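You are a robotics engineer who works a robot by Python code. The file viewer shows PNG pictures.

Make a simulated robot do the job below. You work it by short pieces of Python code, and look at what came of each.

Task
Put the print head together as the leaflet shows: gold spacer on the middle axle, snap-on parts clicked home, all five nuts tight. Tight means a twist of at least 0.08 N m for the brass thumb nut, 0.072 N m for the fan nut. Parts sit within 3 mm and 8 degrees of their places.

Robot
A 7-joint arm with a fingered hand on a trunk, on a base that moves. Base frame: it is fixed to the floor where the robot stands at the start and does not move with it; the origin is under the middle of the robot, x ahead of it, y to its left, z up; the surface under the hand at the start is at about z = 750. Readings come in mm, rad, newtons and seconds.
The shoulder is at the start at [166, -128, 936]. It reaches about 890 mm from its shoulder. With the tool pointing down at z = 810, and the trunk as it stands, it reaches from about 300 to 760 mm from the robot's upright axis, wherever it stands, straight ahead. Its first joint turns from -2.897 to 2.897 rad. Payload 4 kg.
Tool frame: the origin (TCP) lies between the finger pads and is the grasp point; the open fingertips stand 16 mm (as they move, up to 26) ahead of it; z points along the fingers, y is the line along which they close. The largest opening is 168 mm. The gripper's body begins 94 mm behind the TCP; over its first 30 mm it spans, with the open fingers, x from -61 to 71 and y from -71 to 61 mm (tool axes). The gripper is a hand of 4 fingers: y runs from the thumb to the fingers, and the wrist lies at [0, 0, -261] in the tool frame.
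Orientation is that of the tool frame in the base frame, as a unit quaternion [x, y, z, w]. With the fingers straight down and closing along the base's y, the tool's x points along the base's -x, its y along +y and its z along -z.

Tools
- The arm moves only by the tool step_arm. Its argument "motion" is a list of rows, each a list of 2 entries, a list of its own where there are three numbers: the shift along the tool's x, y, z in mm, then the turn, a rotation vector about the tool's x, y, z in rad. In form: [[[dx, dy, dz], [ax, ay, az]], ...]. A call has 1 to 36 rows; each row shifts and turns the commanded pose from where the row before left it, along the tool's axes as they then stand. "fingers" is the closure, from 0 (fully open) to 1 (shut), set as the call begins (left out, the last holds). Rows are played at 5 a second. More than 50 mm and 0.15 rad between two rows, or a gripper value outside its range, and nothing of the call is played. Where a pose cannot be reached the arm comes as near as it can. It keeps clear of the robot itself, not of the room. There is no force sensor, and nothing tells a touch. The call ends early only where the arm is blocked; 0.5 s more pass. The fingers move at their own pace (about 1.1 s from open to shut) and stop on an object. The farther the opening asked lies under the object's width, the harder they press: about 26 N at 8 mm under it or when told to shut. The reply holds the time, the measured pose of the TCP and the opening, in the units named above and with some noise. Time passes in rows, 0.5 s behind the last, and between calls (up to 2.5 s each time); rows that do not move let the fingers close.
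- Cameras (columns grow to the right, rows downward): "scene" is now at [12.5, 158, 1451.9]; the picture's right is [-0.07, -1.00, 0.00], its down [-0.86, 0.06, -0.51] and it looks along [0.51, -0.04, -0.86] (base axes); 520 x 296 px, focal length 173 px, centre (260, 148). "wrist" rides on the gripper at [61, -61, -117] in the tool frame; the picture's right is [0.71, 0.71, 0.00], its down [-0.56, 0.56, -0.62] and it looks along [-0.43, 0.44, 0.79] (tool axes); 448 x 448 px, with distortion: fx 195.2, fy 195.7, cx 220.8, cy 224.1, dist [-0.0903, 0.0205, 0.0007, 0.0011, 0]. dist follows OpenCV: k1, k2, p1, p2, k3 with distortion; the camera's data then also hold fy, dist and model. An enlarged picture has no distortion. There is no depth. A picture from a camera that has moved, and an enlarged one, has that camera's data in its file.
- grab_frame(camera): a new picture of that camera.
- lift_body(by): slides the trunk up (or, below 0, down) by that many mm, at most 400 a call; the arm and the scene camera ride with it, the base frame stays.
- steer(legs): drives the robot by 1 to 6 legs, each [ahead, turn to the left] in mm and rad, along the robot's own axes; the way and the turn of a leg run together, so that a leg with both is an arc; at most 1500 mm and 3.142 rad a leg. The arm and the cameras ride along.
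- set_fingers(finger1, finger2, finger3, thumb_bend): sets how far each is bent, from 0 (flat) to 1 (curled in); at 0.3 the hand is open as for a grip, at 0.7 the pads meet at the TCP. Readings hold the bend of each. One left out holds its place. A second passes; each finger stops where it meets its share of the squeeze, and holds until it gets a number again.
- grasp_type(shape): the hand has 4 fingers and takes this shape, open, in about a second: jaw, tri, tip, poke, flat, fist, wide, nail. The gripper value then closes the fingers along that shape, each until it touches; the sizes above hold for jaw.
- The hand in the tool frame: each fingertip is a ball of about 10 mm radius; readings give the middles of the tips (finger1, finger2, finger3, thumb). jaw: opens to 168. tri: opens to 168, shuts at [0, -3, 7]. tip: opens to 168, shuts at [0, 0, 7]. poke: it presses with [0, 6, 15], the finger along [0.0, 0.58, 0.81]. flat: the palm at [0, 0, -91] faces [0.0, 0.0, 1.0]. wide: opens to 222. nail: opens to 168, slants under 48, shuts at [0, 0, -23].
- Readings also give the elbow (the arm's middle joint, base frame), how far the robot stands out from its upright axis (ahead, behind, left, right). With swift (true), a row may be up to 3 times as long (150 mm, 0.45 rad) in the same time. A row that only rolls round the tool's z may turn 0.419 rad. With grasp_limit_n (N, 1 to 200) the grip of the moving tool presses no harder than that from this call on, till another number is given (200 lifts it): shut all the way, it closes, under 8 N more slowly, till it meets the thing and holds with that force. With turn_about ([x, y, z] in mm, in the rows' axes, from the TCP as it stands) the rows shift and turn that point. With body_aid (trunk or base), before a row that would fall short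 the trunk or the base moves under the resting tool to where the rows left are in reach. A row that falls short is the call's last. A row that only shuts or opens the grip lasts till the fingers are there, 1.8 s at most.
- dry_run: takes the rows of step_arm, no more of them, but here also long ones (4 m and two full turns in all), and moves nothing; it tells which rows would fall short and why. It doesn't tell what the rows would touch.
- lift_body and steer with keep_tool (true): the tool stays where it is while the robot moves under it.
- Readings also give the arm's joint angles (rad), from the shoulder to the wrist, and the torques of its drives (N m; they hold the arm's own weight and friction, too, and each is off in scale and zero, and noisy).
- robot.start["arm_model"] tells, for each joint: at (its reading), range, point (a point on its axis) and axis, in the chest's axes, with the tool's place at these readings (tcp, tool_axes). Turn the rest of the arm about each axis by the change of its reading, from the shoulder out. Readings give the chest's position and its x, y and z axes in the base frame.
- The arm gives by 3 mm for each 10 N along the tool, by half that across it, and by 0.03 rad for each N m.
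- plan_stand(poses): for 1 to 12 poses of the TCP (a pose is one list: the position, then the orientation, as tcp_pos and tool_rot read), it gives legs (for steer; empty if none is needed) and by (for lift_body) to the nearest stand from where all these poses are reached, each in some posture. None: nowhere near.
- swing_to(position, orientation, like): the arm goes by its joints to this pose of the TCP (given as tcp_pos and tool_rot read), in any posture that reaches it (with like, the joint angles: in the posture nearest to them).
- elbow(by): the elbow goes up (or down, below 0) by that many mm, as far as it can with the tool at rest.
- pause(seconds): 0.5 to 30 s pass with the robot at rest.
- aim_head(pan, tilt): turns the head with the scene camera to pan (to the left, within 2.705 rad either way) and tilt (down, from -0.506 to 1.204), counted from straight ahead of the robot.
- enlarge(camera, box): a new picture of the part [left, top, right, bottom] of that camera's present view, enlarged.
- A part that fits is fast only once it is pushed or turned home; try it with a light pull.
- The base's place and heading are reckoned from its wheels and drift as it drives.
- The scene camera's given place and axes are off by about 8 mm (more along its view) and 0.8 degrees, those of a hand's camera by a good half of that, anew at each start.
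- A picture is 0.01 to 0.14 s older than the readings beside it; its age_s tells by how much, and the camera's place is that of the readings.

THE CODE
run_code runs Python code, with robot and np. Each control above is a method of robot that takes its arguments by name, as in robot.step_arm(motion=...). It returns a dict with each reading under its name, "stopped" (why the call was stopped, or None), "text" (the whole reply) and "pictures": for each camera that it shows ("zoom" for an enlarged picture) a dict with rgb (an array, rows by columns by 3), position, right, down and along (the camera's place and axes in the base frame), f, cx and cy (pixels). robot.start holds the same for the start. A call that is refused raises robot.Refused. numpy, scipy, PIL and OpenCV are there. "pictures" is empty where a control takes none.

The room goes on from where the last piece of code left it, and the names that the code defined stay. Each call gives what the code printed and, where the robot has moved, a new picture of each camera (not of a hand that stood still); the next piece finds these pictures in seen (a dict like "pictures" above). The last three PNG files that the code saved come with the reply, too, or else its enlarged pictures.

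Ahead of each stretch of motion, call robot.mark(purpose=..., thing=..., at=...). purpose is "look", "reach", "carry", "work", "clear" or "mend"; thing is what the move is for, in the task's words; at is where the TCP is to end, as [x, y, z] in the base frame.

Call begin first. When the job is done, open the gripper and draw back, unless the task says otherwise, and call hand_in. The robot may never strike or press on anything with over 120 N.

Request:
begin()

```text
The code runs in /workdir/runs/start0.
time_s: 0.0
tcp_pos: [377.9, -66.1, 1010.2]
tool_rot: [0.0, 1.0, -0.001, -0.001]
grip_width: 167.8
shape: jaw
bend: [0.3, 0.3, 0.3, 0.3]
fingertips: [[93.2, 0.8, 7.3], [-0.1, 92.4, 7.3], [-93.3, 0.4, 7.1], [0.1, -92.7, 7.5]]
joint angles: [0.881, -1.169, -0.394, 2.091, 0.007, 1.443, -1.292]
joint torques: [0.29, -0.38, -3.38, -5.77, -0.06, -0.08, 0.0]
elbow: [99.7, -144.1, 1272.5]
trunk travel left (down, up): [-500.0, 90.0]
robot x, y, heading: [-1.1, 3.1, 0.004]
stands out: [483.0, 255.0, 267.0, 267.0]
chest position: [0.1, -0.1, 1016.6]
chest axes: [[1.0, 0.0, 0.0], [0.0, 1.0, 0.0], [0.0, 0.0, 1.0]]
head pan, tilt: [-0.07, 1.037]
at 0 s; pictures: scene, wrist
```

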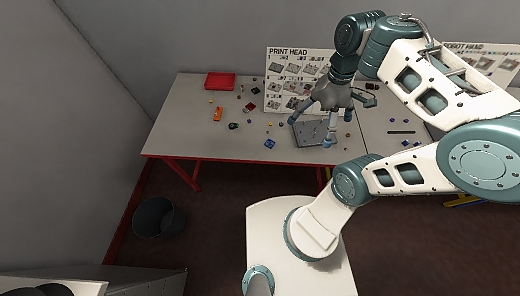

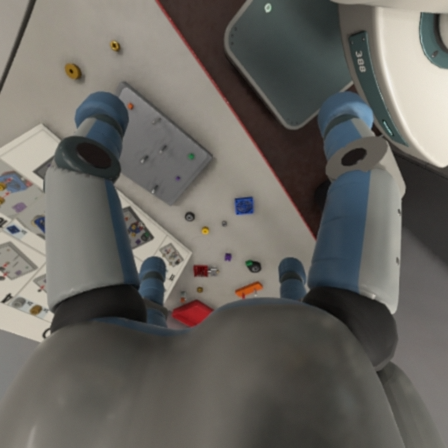

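```python
import json
s=robot.start
for k,v in s.items():
    if k not in('pictures','text'): print(k,v)
for c,p in s['pictures'].items():
    print(c,{k:v for k,v in p.items() if k!='rgb'})
from PIL import Image
def save(p,name,scale=1):
    im=Image.fromarray(p['rgb'])
    if scale!=1: im=im.resize((int(im.width*scale),int(im.height*scale)),Image.LANCZOS)
    im.save(name)
r=robot.enlarge(camera='scene',box=[255,40,345,120]); print(r['text']); save(r['pictures']['zoom'],'a.png')
r=robot.enlarge(camera='scene',box=[195,65,295,155]); save(r['pictures']['zoom'],'b.png')
r=robot.enlarge(camera='scene',box=[280,70,380,160]); save(r['pictures']['zoom'],'c.png')
print(r['pictures']['zoom']['rgb'].shape)
```

```text
stopped None
time_s 0.0
tcp_pos [377.9, -66.1, 1010.2]
tool_rot [0.0, 1.0, -0.001, -0.001]
grip_width 167.8
shape jaw
bend [0.3, 0.3, 0.3, 0.3]
fingertips [[93.2, 0.8, 7.3], [-0.1, 92.4, 7.3], [-93.3, 0.4, 7.1], [0.1, -92.7, 7.5]]
joint angles [0.881, -1.169, -0.394, 2.091, 0.007, 1.443, -1.292]
joint torques [0.29, -0.38, -3.38, -5.77, -0.06, -0.08, 0.0]
elbow [99.7, -144.1, 1272.5]
trunk travel left (down, up) [-500.0, 90.0]
robot x, y, heading [-1.1, 3.1, 0.004]
stands out [483.0, 255.0, 267.0, 267.0]
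chest position [0.1, -0.1, 1016.6]
chest axes [[1.0, 0.0, 0.0], [0.0, 1.0, 0.0], [0.0, 0.0, 1.0]]
head pan, tilt [-0.07, 1.037]
arm_model {'at': [0.88122, -1.1685, -0.39375, 2.0916, 0.0075, 1.44356, -1.29102], 'range': [[-2.86234, 2.86234], [-2.35619, 2.35619], [-1.46608, 2.05949], [0.03491, 2.56563], [-1.46608, 1.46608], [-2.00713, 2.00713], [-3.00197, 3.00197]], 'point': [[60.0, 0.0, -159.7], [165.6, -128.1, -79.7], [165.6, -128.1, 0.1], [101.0, -147.2, 256.1], [306.6, -86.4, 264.9], [378.0, -65.9, 255.4], [378.0, -66.0, 185.4]], 'axis': [[0.0, 0.0, -1.0], [0.0, 0.0, -1.0], [-0.2834, 0.959, 0.0], [-0.2834, 0.959, 0.0], [-0.1216, -0.0359, -0.9919], [-0.2762, 0.9611, -0.001], [0.0003, -0.0009, -1.0]], 'slides': [False, False, False, False, False, False, False], 'tcp': [378.0, -66.1, -5.4], 'tool_axes': [[-1.0, 0.0, -0.0003], [0.0, 1.0, -0.0009], [0.0003, -0.0009, -1.0]]}
scene {'position': array([  12.5,  158. , 1451.9]), 'right': array([-0.069 , -0.9976,  0.    ]), 'down': array([-0.8585,  0.0594, -0.5094]), 'along': array([ 0.5082, -0.0351, -0.8605]), 'f': 173.1, 'cx': 260.0, 'cy': 148.0, 'age_s': 0.045}
wrist {'position': array([ 316. , -127. , 1126.5]), 'right': array([-7.066e-01,  7.076e-01, -7.000e-04]), 'down': array([0.5584, 0.5582, 0.6137]), 'along': array([ 0.4346,  0.4333, -0.7896]), 'f': 195.2, 'cx': 220.8, 'cy': 224.1, 'fy': 195.7, 'dist': array([-0.0903,  0.0205,  0.0007,  0.0011,  0.    ]), 'model': 'radial', 'age_s': 0.05}
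3.70 times; it has an f, cx and cy of its own
(296, 520, 3)
at 0 s; pictures: a.png, b.png, c.png
```

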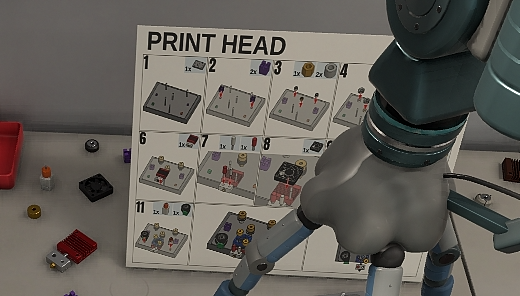

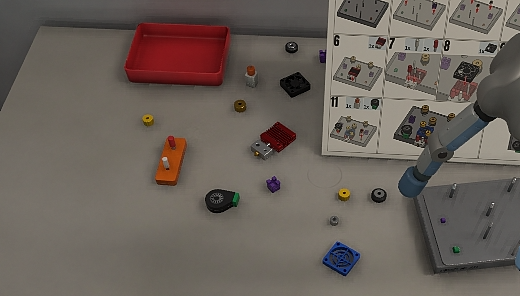

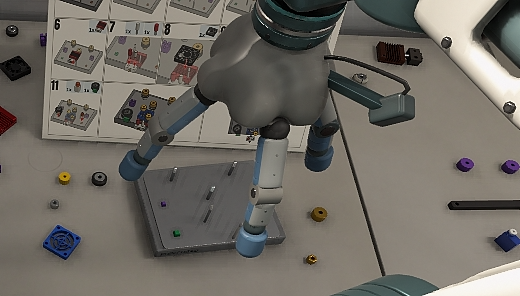

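```python
def zoom(cam,box):
    r=robot.enlarge(camera=cam,box=[float(x) for x in box]); return r['pictures']['zoom']
def zs(cx,cy,w=86):
    h=w*296/520
    return zoom('scene',[cx-w/2,cy-h/2,cx+w/2,cy+h/2])
def zw(cx,cy,w=74):
    return zoom('wrist',[cx-w/2,cy-w/2,cx+w/2,cy+w/2])
p=zs(305,72); save(p,'a.png',2.5)
p=zs(305,100); save(p,'b.png',2.5)
p=zoom('wrist',[0,120,220,340]); save(p,'c.png',2); print({k:v for k,v in p.items() if k!='rgb'})
```

```text
{'position': array([ 316. , -127. , 1126.5]), 'right': array([-7.066e-01,  7.076e-01, -7.000e-04]), 'down': array([0.5584, 0.5582, 0.6137]), 'along': array([ 0.4346,  0.4333, -0.7896]), 'f': 356.3, 'cx': 449.4, 'cy': 212.6, 'age_s': 0.05}
at 0 s; pictures: a.png, b.png, c.png
```

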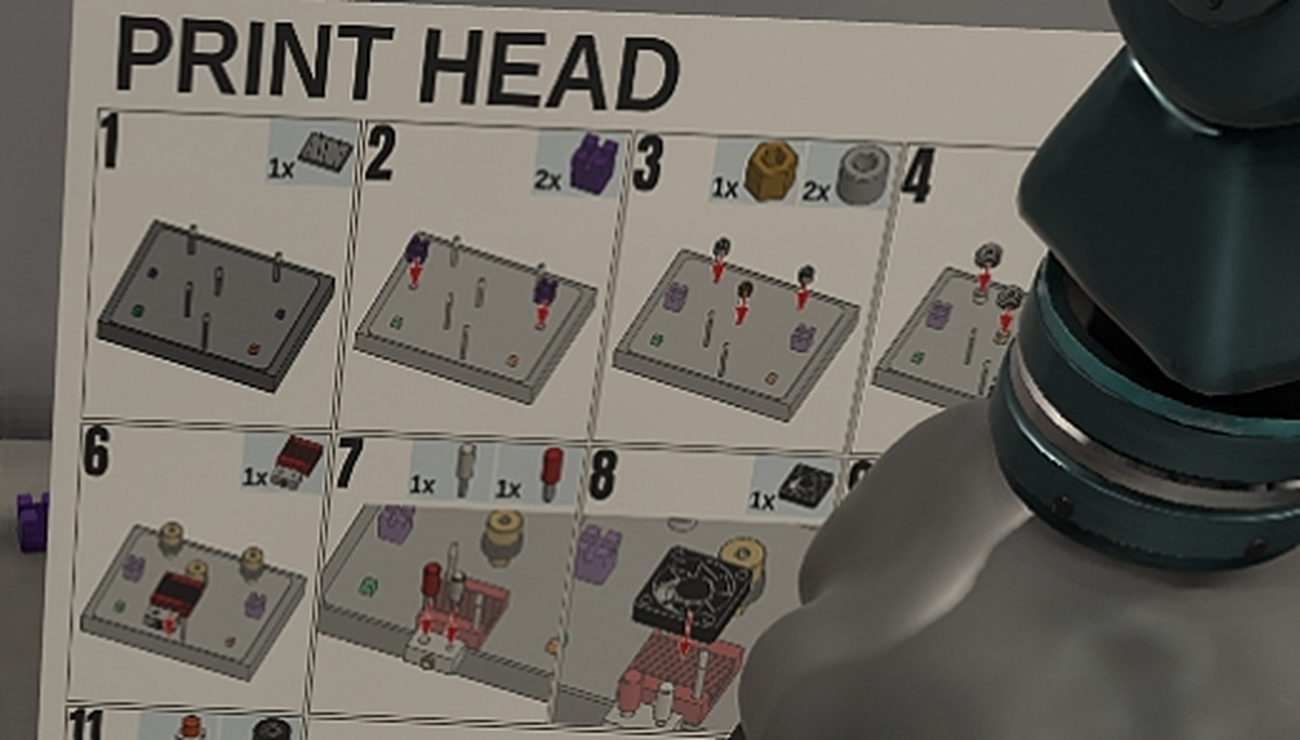

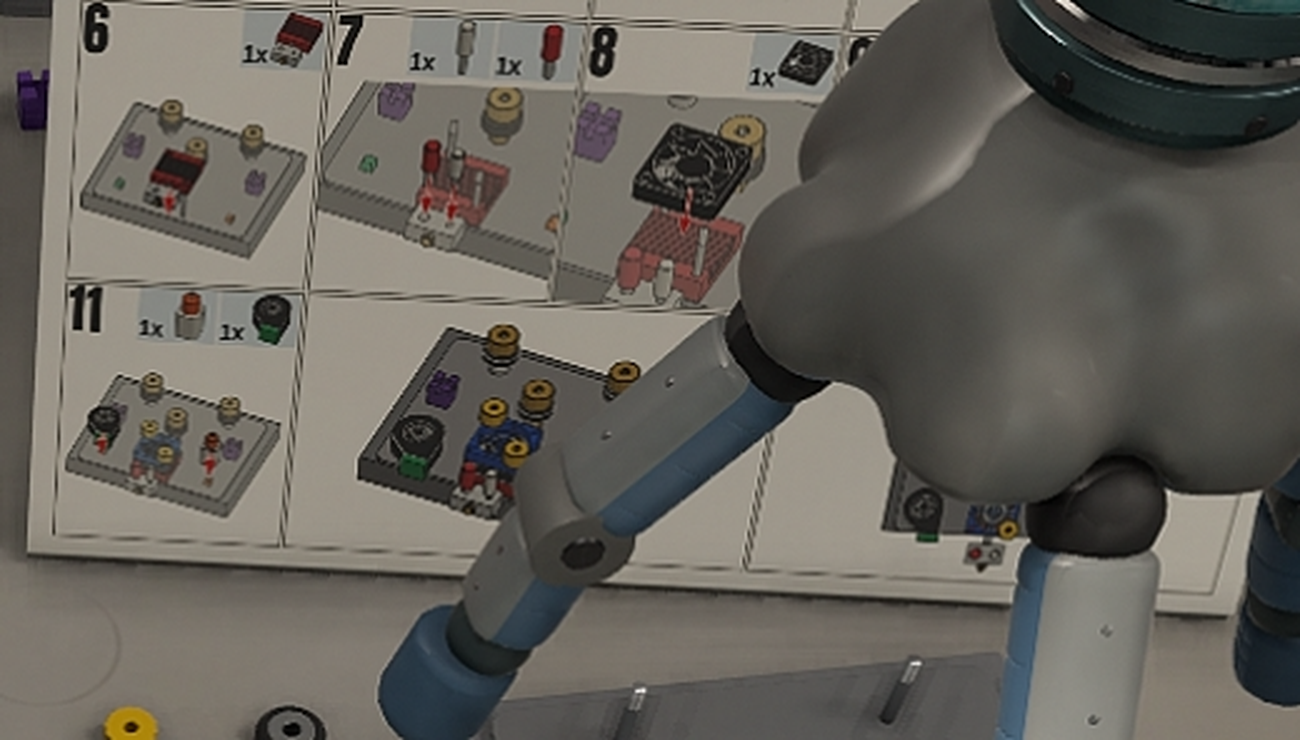

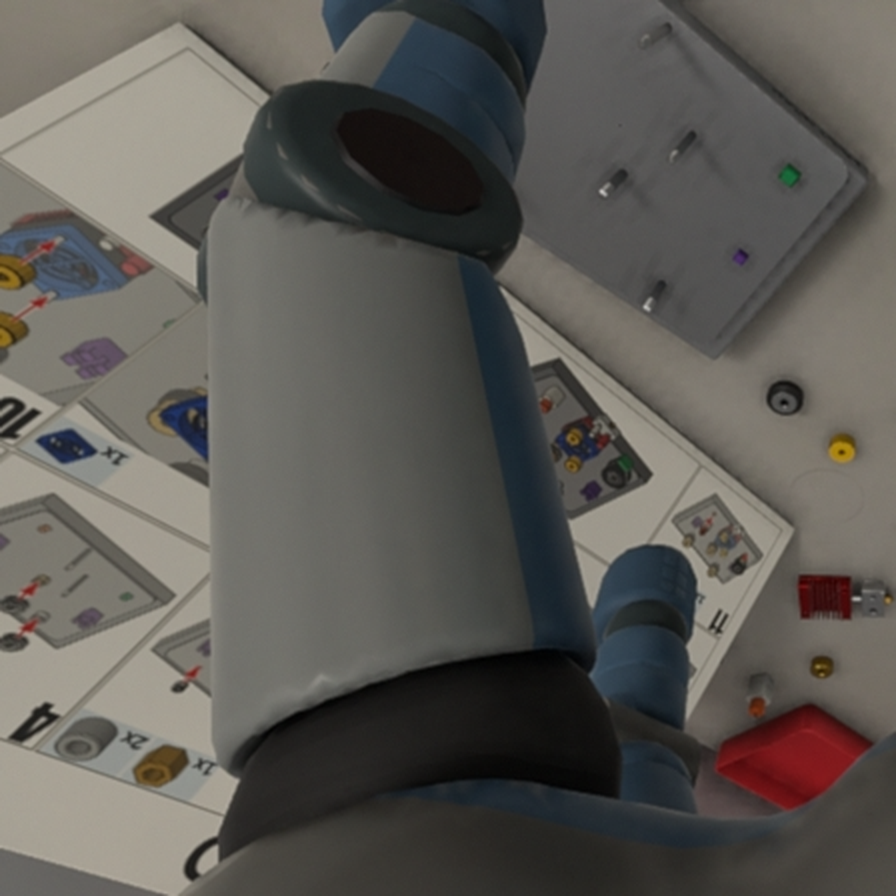

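```python
p=zs(238,96); save(p,'a.png',2.5)
p=zs(258,132); save(p,'b.png',2.5)
p=zs(325,132); save(p,'c.png',2.5)
```

```text
at 0 s; pictures: a.png, b.png, c.png
```

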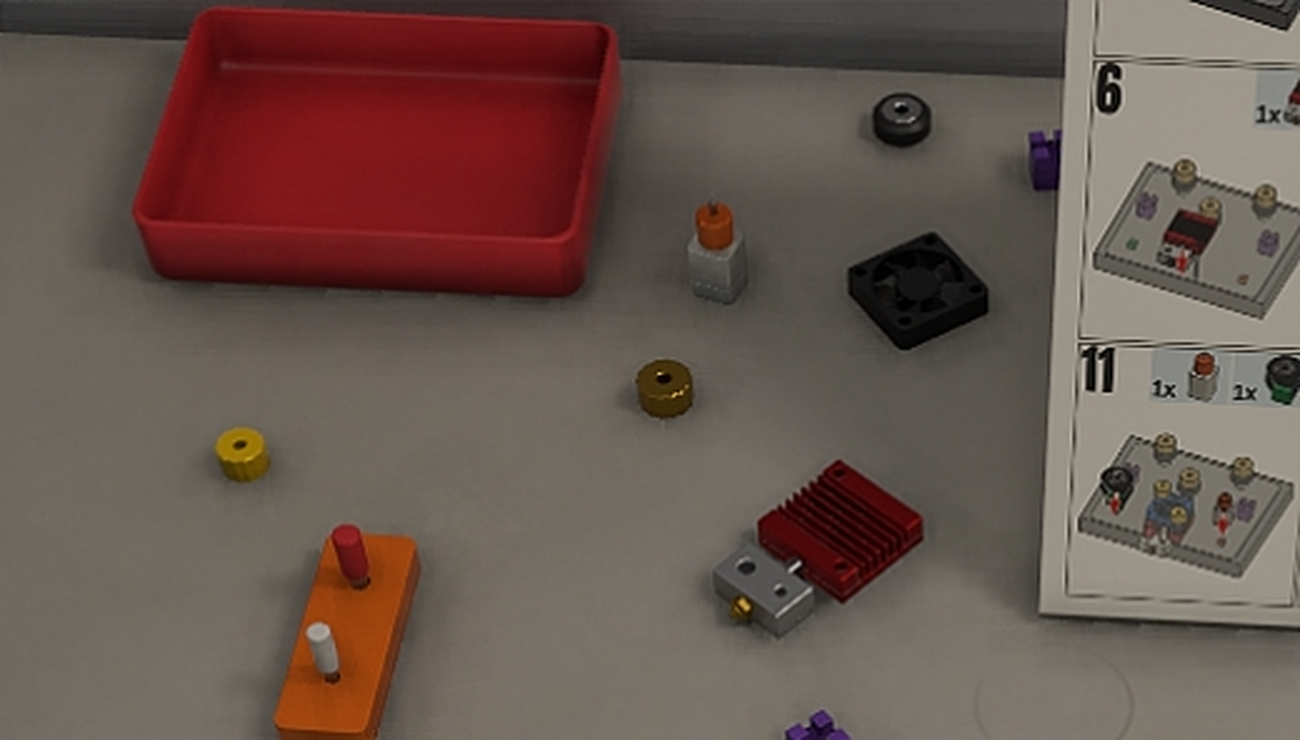

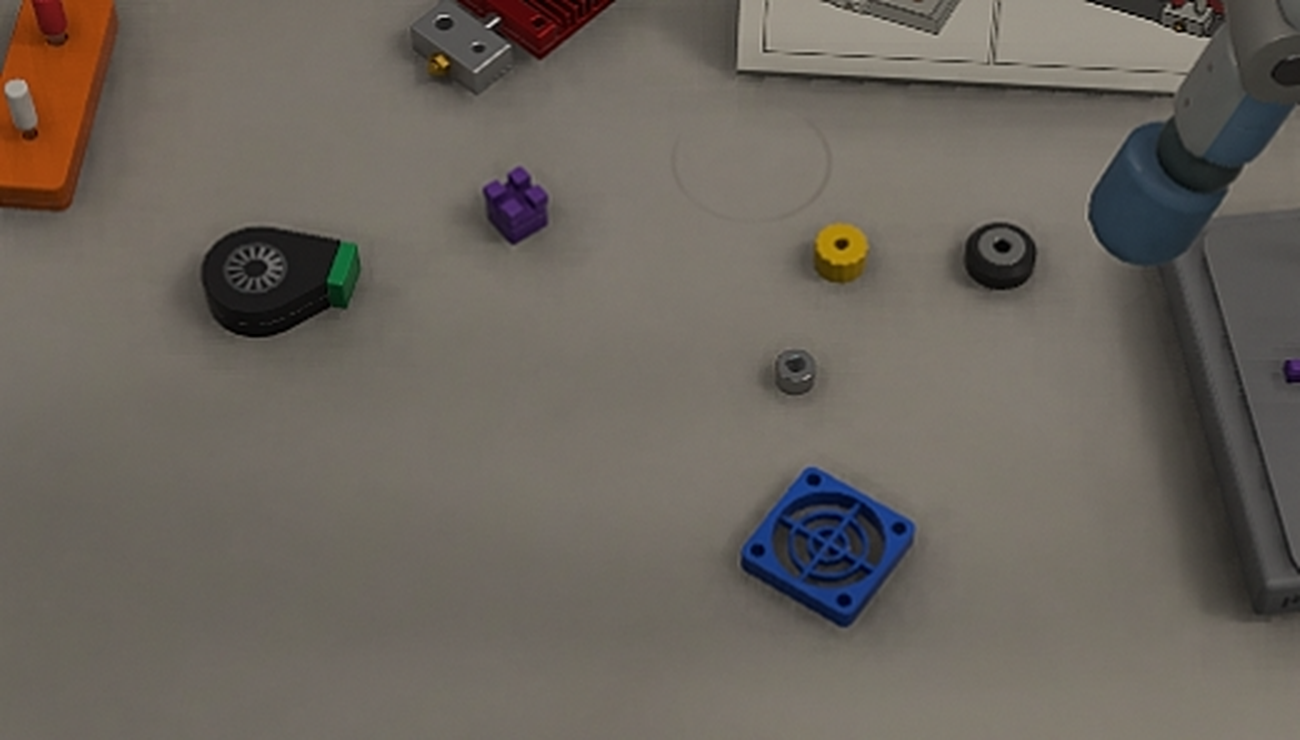

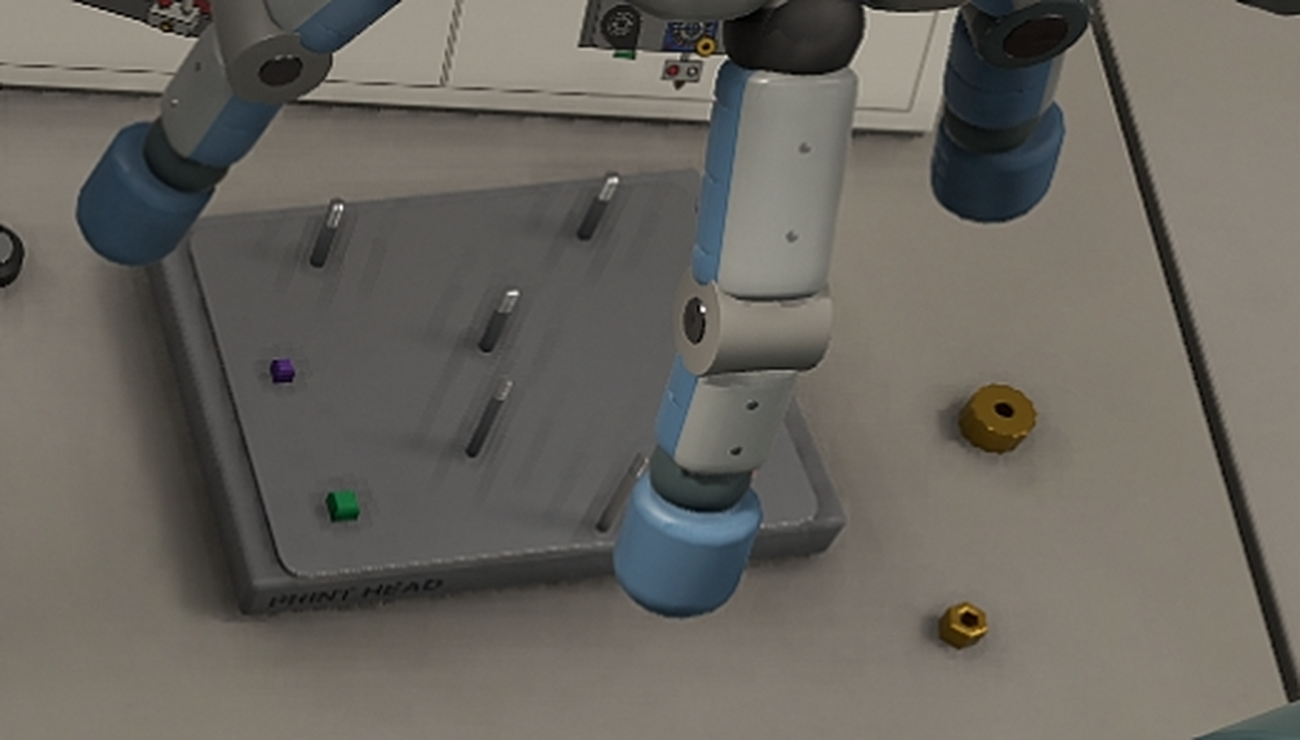

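```python
p=zs(375,100); save(p,'a.png',2.5)
p=zs(400,135); save(p,'b.png',2.5)
p=zoom('wrist',[0,0,150,150]); save(p,'c.png',2)
```

```text
at 0 s; pictures: a.png, b.png, c.png
```

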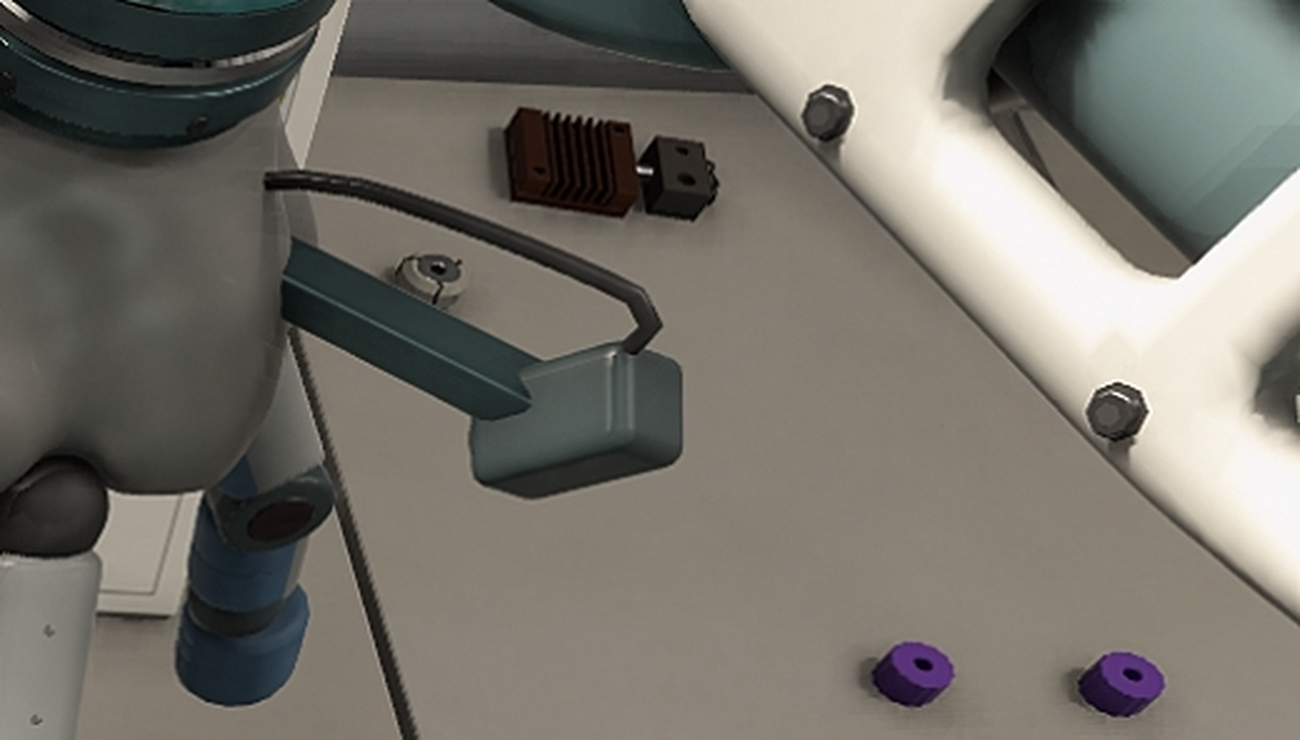

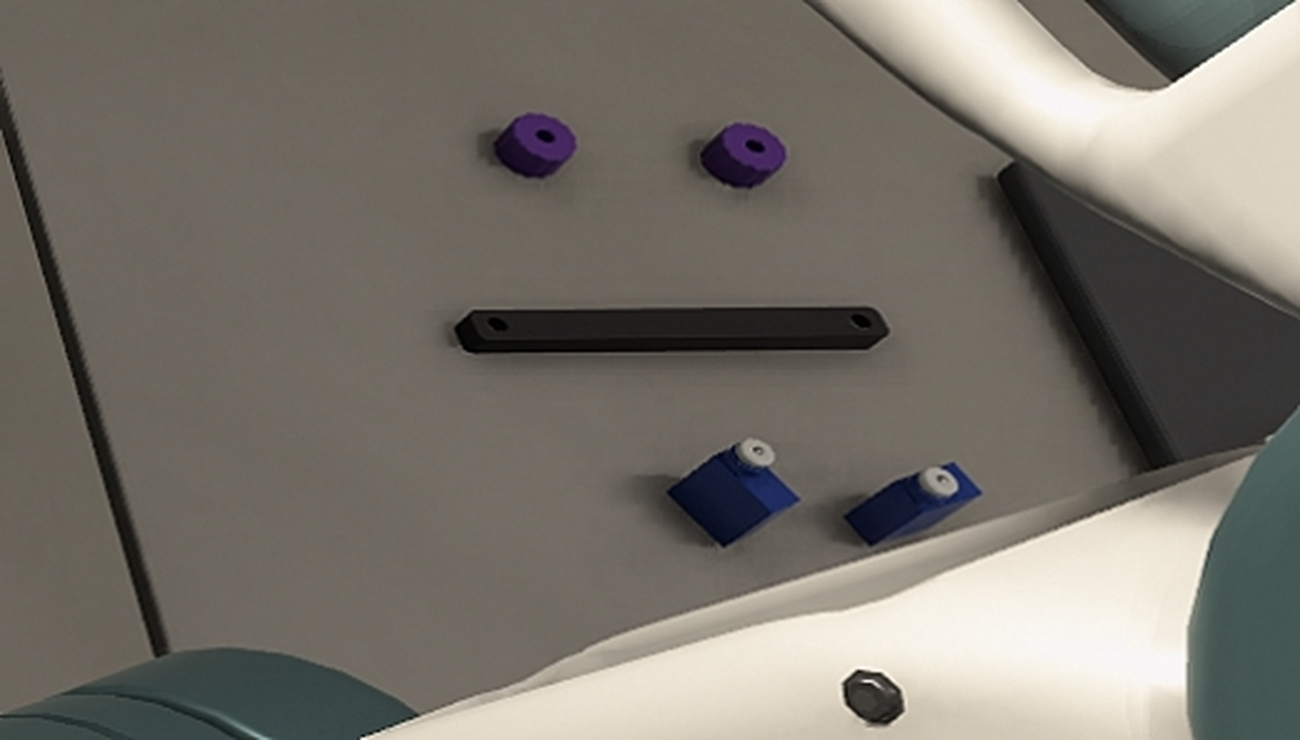

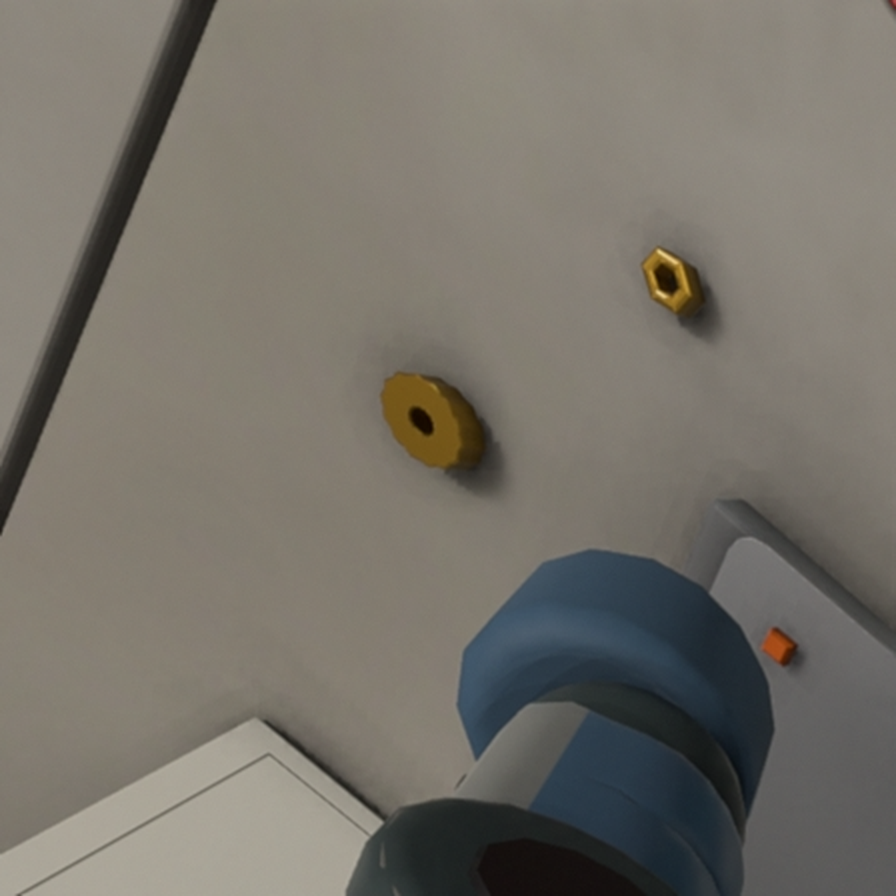

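```python
import cv2
from scipy.spatial.transform import Rotation as Rot
np.set_printoptions(precision=2,suppress=True,linewidth=150)
def ray(p,u,v):
    if 'dist' in p and p.get('dist') is not None:
        K=np.array([[p['f'],0,p['cx']],[0,p['fy'],p['cy']],[0,0,1]])
        x,y=cv2.undistortPoints(np.array([[[u,v]]],float),K,np.array(p['dist']))[0,0]
    else:
        x=(u-p['cx'])/p['f']; y=(v-p['cy'])/p.get('fy',p['f'])
    d=x*np.array(p['right'])+y*np.array(p['down'])+np.array(p['along'])
    return np.array(p['position'],float),d/np.linalg.norm(d)
def onz(p,u,v,z):
    o,d=ray(p,u,v); return o+d*(z-o[2])/d[2]
def proj(p,X):
    d=np.array(X,float)-p['position']
    x,y,z=d@p['right'],d@p['down'],d@p['along']
    x/=z;y/=z
    if p.get('dist') is not None:
        k1,k2,p1,p2,k3=p['dist']; r2=x*x+y*y; f=1+k1*r2+k2*r2*r2
        x,y=x*f+2*p1*x*y+p2*(r2+2*x*x), y*f+p1*(r2+2*y*y)+2*p2*x*y
    return np.array([p['cx']+p['f']*x,p['cy']+p.get('fy',p['f'])*y])
A=zs(238,96);B=zs(258,132);C=zs(325,132);L1=zs(305,72);L2=zs(305,100)
print(A['f'],A['cx'],A['cy'])
for n,p,u,v,z in [('wheelfar',A,901,108,760),('clipfar',A,1045,150,762),('probe',A,716,280,755),('fan',A,918,282,758),('brass1',A,664,378,760),('ynut1',A,241,445,760),('sink',A,840,520,760),('heater',A,360,580,760),('therm',A,332,678,760),
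 ('blower',B,256,268,762),('clip',B,517,195,762),('ynut2',B,841,243,760),('wheel',B,1001,245,760),('spacer',B,795,362,758),('guard',B,828,543,756),
 ('brass2',C,1003,410,760),('gold',C,967,620,758),('plateFL',C,245,612,750),('plateFR',C,830,550,750),('leafBL',A,1040,612,750),('leafBR',C,930,132,750),('tableback',A,900,68,750),('trayFR',A,580,295,750),('trayFL',A,160,278,750)]:
    print(n,onz(p,u/2.5,v/2.5,z))
S=robot.start['pictures']['scene']
print(onz(S,141,155,750),onz(S,178,73,750),onz(S,330,166,750))
save(S,'a.png',3)
save(robot.start['pictures']['wrist'],'b.png',2.5)
```

```text
1045.8 392.9 462.1
wheelfar [912.84 128.6  760.  ]
clipfar [880.92  73.01 762.  ]
probe [823.19 205.07 755.  ]
fan [813.22 127.42 758.  ]
brass1 [765.64 225.01 760.  ]
ynut1 [741.64 379.91 760.  ]
sink [689.2  162.46 760.  ]
heater [672.13 332.97 760.  ]
therm [627.37 340.25 760.  ]
blower [562.2  261.43 762.  ]
clip [587.36 173.69 762.  ]
ynut2 [560.86  66.04 760.  ]
wheel [556.31  12.6  760.  ]
spacer [514.38  85.73 758.  ]
guard [445.33  81.57 756.  ]
brass2 [ 466.82 -304.54  760.  ]
gold [ 391.78 -268.97  758.  ]
plateFL [414.53 -50.12 750.  ]
plateFR [ 424.32 -238.9   750.  ]
leafBL [649.67  93.38 750.  ]
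leafBR [ 591.23 -324.65  750.  ]
tableback [951.07 127.25 750.  ]
trayFR [824.21 258.12 750.  ]
trayFL [845.07 421.33 750.  ]
[427.47 678.28 750.  ] [1013.97  609.71  750.  ] [ 312.96 -174.21  750.  ]
at 0 s; pictures: a.png, b.png
```

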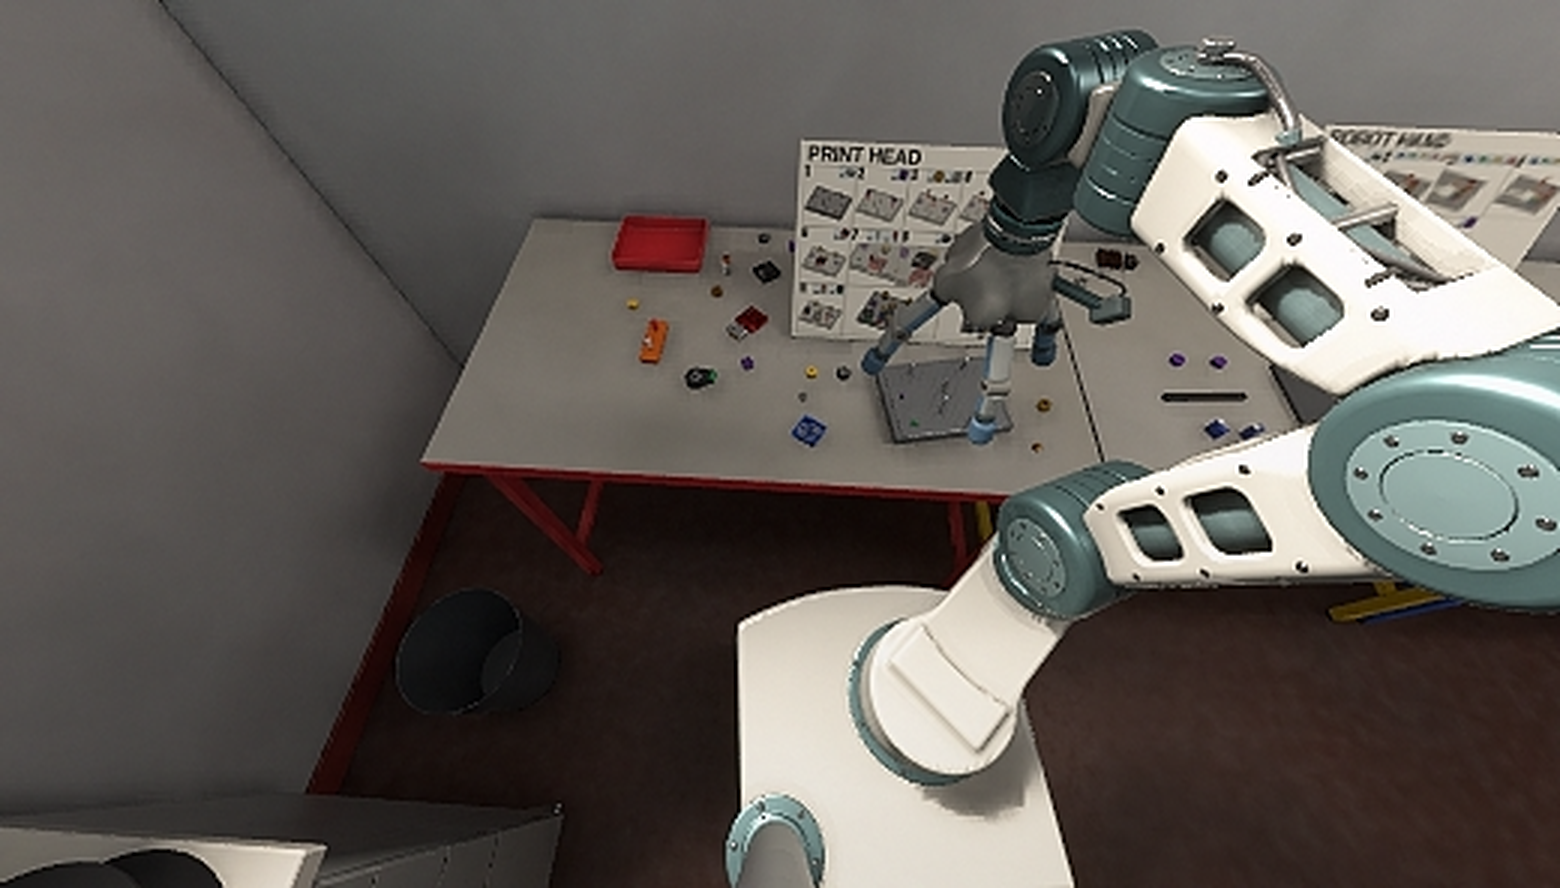

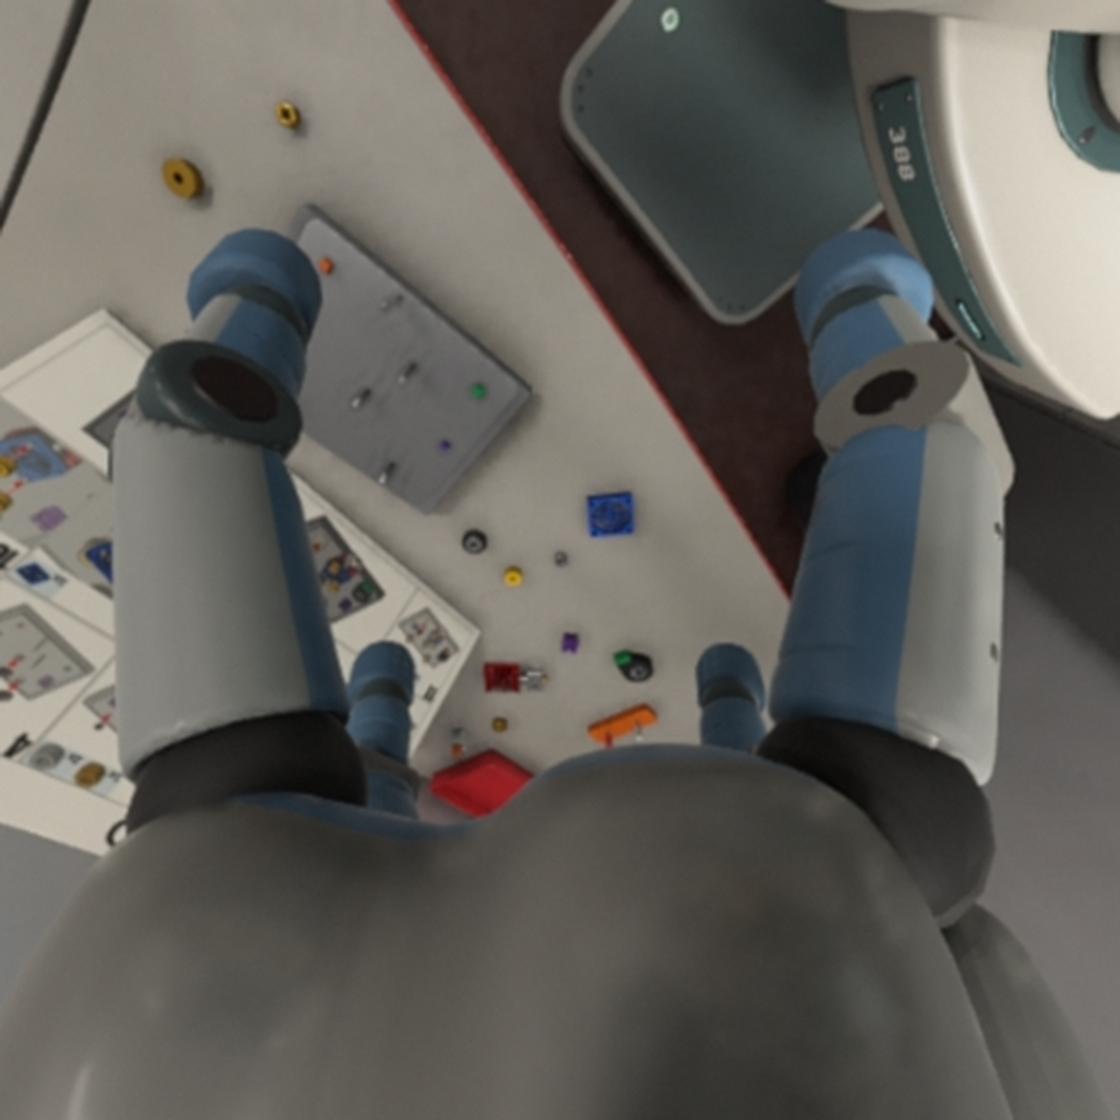

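```python
# leaflet plane
BL=np.array([649.67,93.38,750]);BR=np.array([591.23,-324.65,750])
e=(BR-BL)/np.linalg.norm(BR-BL); print(np.linalg.norm(BR-BL),np.degrees(np.arctan2(e[1],e[0])))
Z=zs(290,55); save(Z,'a.png',2)
o,d=ray(L1,76/2.5,0)
t=-((o-BL)@e)/(d@e); P=o+t*d; print('left edge pt',P,np.linalg.norm(P-BL))
o,d=ray(S,267,46.5)
t=-((o-BL)@e)/(d@e); P=o+t*d; print('top-left',P,np.linalg.norm(P-BL))
q=[0,1,0,0]
for poses in ([[587,174,770]],[[881,73,770]],[[913,129,770]],[[913,129,770],[420,-60,790],[420,-230,790],[392,-269,770]]):
    r=robot.plan_stand(poses=[list(p)+q for p in poses]); print(poses,r['text'])
W=robot.start['pictures']['wrist']
for z in (850,800,750,700,650): print(z,onz(S,290,195,z),onz(S,246,208,z),'|',onz(W,850/2.5,50/2.5,z),onz(W,1100/2.5,415/2.5,z))
for z in (400,300,250,200): print(z,onz(W,565/2.5,100/2.5,z),onz(W,735/2.5,322/2.5,z))
save(zoom('scene',[130,140,400,296]),'b.png',2.5)
```

```text
422.09514863357526 -97.95829135802052
left edge pt [817.61  69.9  998.9 ] 301.1741470852477
top-left [ 814.61   70.32 1005.2 ] 304.73901740325476
[[587, 174, 770]] legs: [[75.0, 0.0]]
by: 0.0
[[881, 73, 770]] legs: [[0.0, 0.588], [270.4, 0.0], [0.0, -0.588]]
by: 0.0
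[[913, 129, 770]] legs: [[0.0, 0.644], [375.0, 0.0], [0.0, -0.644]]
by: 0.0
[[913, 129, 770], [420, -60, 790], [420, -230, 790], [392, -269, 770]] legs: [[0.0, 0.644], [375.0, 0.0], [0.0, -0.644]]
by: 0.0
850 [171.07  42.38 850.  ] [137.98 196.41 850.  ] | [189.42 -78.12 850.  ] [143.3  186.04 850.  ]
800 [184.25  32.77 800.  ] [148.41 199.6  800.  ] | [166.53 -69.28 800.  ] [112.08 242.65 800.  ]
750 [197.42  23.17 750.  ] [158.83 202.79 750.  ] | [143.64 -60.44 750.  ] [ 80.85 299.26 750.  ]
700 [210.59  13.56 700.  ] [169.26 205.98 700.  ] | [120.75 -51.6  700.  ] [ 49.62 355.87 700.  ]
650 [223.76   3.96 650.  ] [179.68 209.17 650.  ] | [ 97.86 -42.77 650.  ] [ 18.39 412.48 650.  ]
400 [ 237.96 -185.6   400.  ] [236.38 154.66 400.  ]
300 [ 227.22 -193.67  300.  ] [225.42 193.43 300.  ]
250 [ 221.85 -197.7   250.  ] [219.94 212.81 250.  ]
200 [ 216.48 -201.73  200.  ] [214.47 232.2  200.  ]
at 0 s; pictures: scene, wrist, a.png, b.png
```

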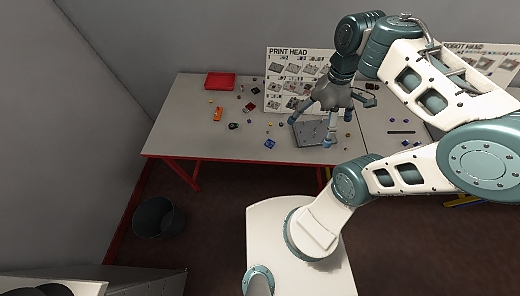

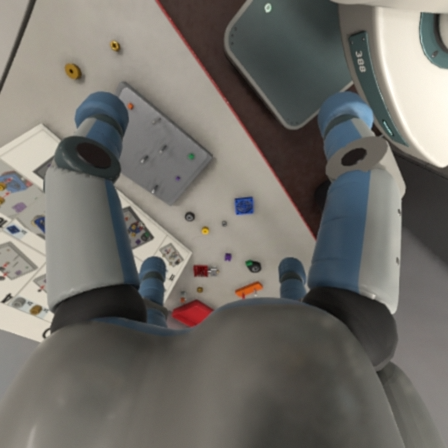

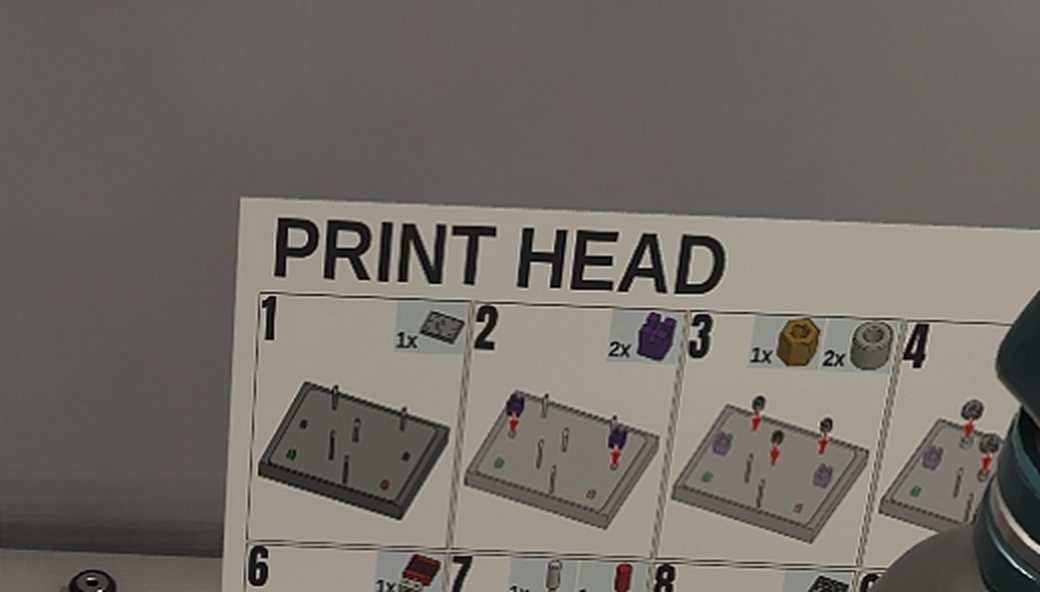

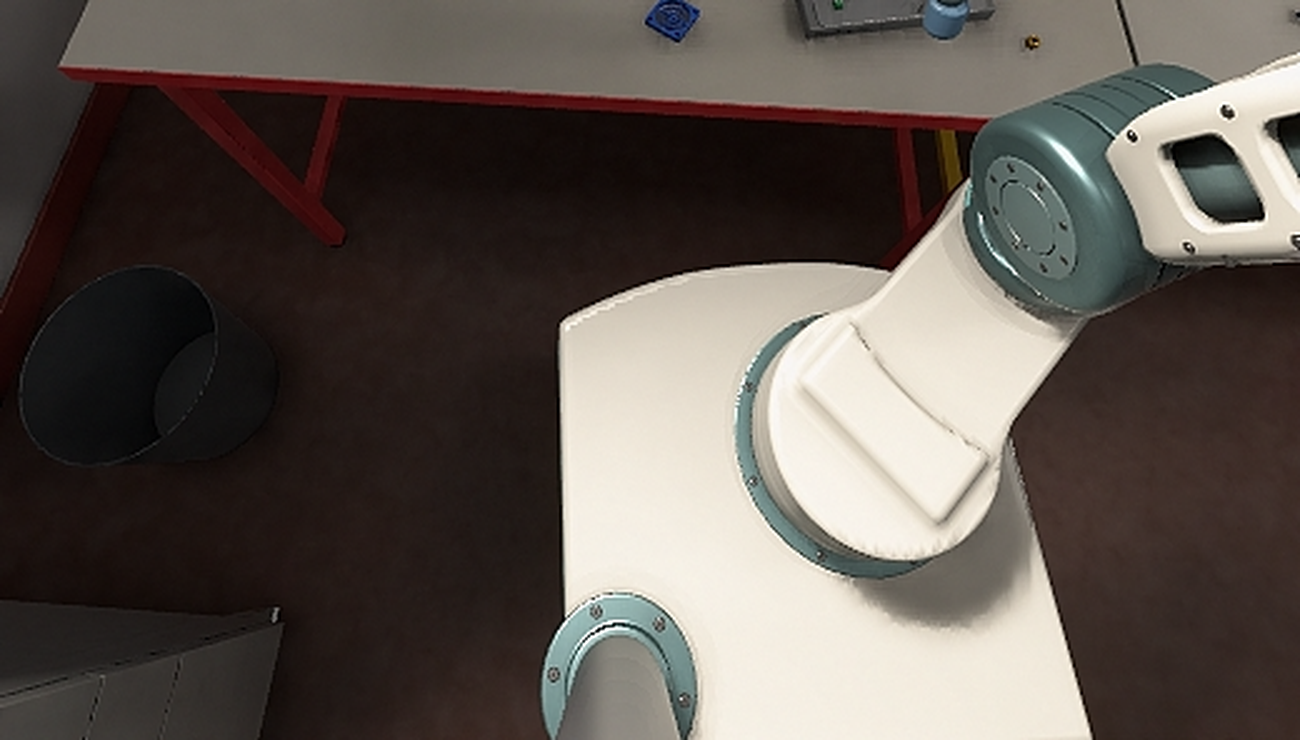

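```python
def tri(rays):
    A_=np.zeros((3,3));b=np.zeros(3)
    for o,d in rays:
        M=np.eye(3)-np.outer(d,d);A_+=M;b+=M@o
    X=np.linalg.solve(A_,b)
    return X,np.array([np.linalg.norm(np.cross(X-o,d)) for o,d in rays])
print('leafBL',tri([ray(A,1040/2.5,612/2.5),ray(W,480/2.5,632/2.5)]))
print('leafBR',tri([ray(C,930/2.5,132/2.5),ray(W,105/2.5,310/2.5)]))
print('gold',tri([ray(C,967/2.5,620/2.5),ray(W,287/2.5,114/2.5)]))
print('brass',tri([ray(C,1003/2.5,410/2.5),ray(W,178/2.5,177/2.5)]))
print('green',tri([ray(C,343/2.5,502/2.5),ray(W,478/2.5,391/2.5)]))
print('ynut',tri([ray(B,841/2.5,243/2.5),ray(W,513/2.5,577/2.5)]))
print('trunk corner',tri([ray(S,246,208),ray(W,1105/2.5,418/2.5)]))
save(zoom('wrist',[0,130,110,240]),'a.png',2)
save(zoom('wrist',[0,220,130,350]),'b.png',2)
save(zoom('wrist',[210,0,448,238]),'c.png',2)
```

```text
leafBL (array([649.39,  93.44, 750.88]), array([0.39, 0.39]))
leafBR (array([ 586.42, -319.87,  756.76]), array([0.68, 0.68]))
gold (array([ 395.72, -273.54,  750.71]), array([0.09, 0.09]))
brass (array([ 472.84, -311.02,  750.65]), array([0.26, 0.26]))
green (array([439.09, -81.4 , 771.4 ]), array([0.32, 0.32]))
ynut (array([564.31,  65.2 , 754.17]), array([0.93, 0.93]))
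trunk corner (array([138.59, 196.43, 845.34]), array([0.44, 0.44]))
at 0 s; pictures: a.png, b.png, c.png
```

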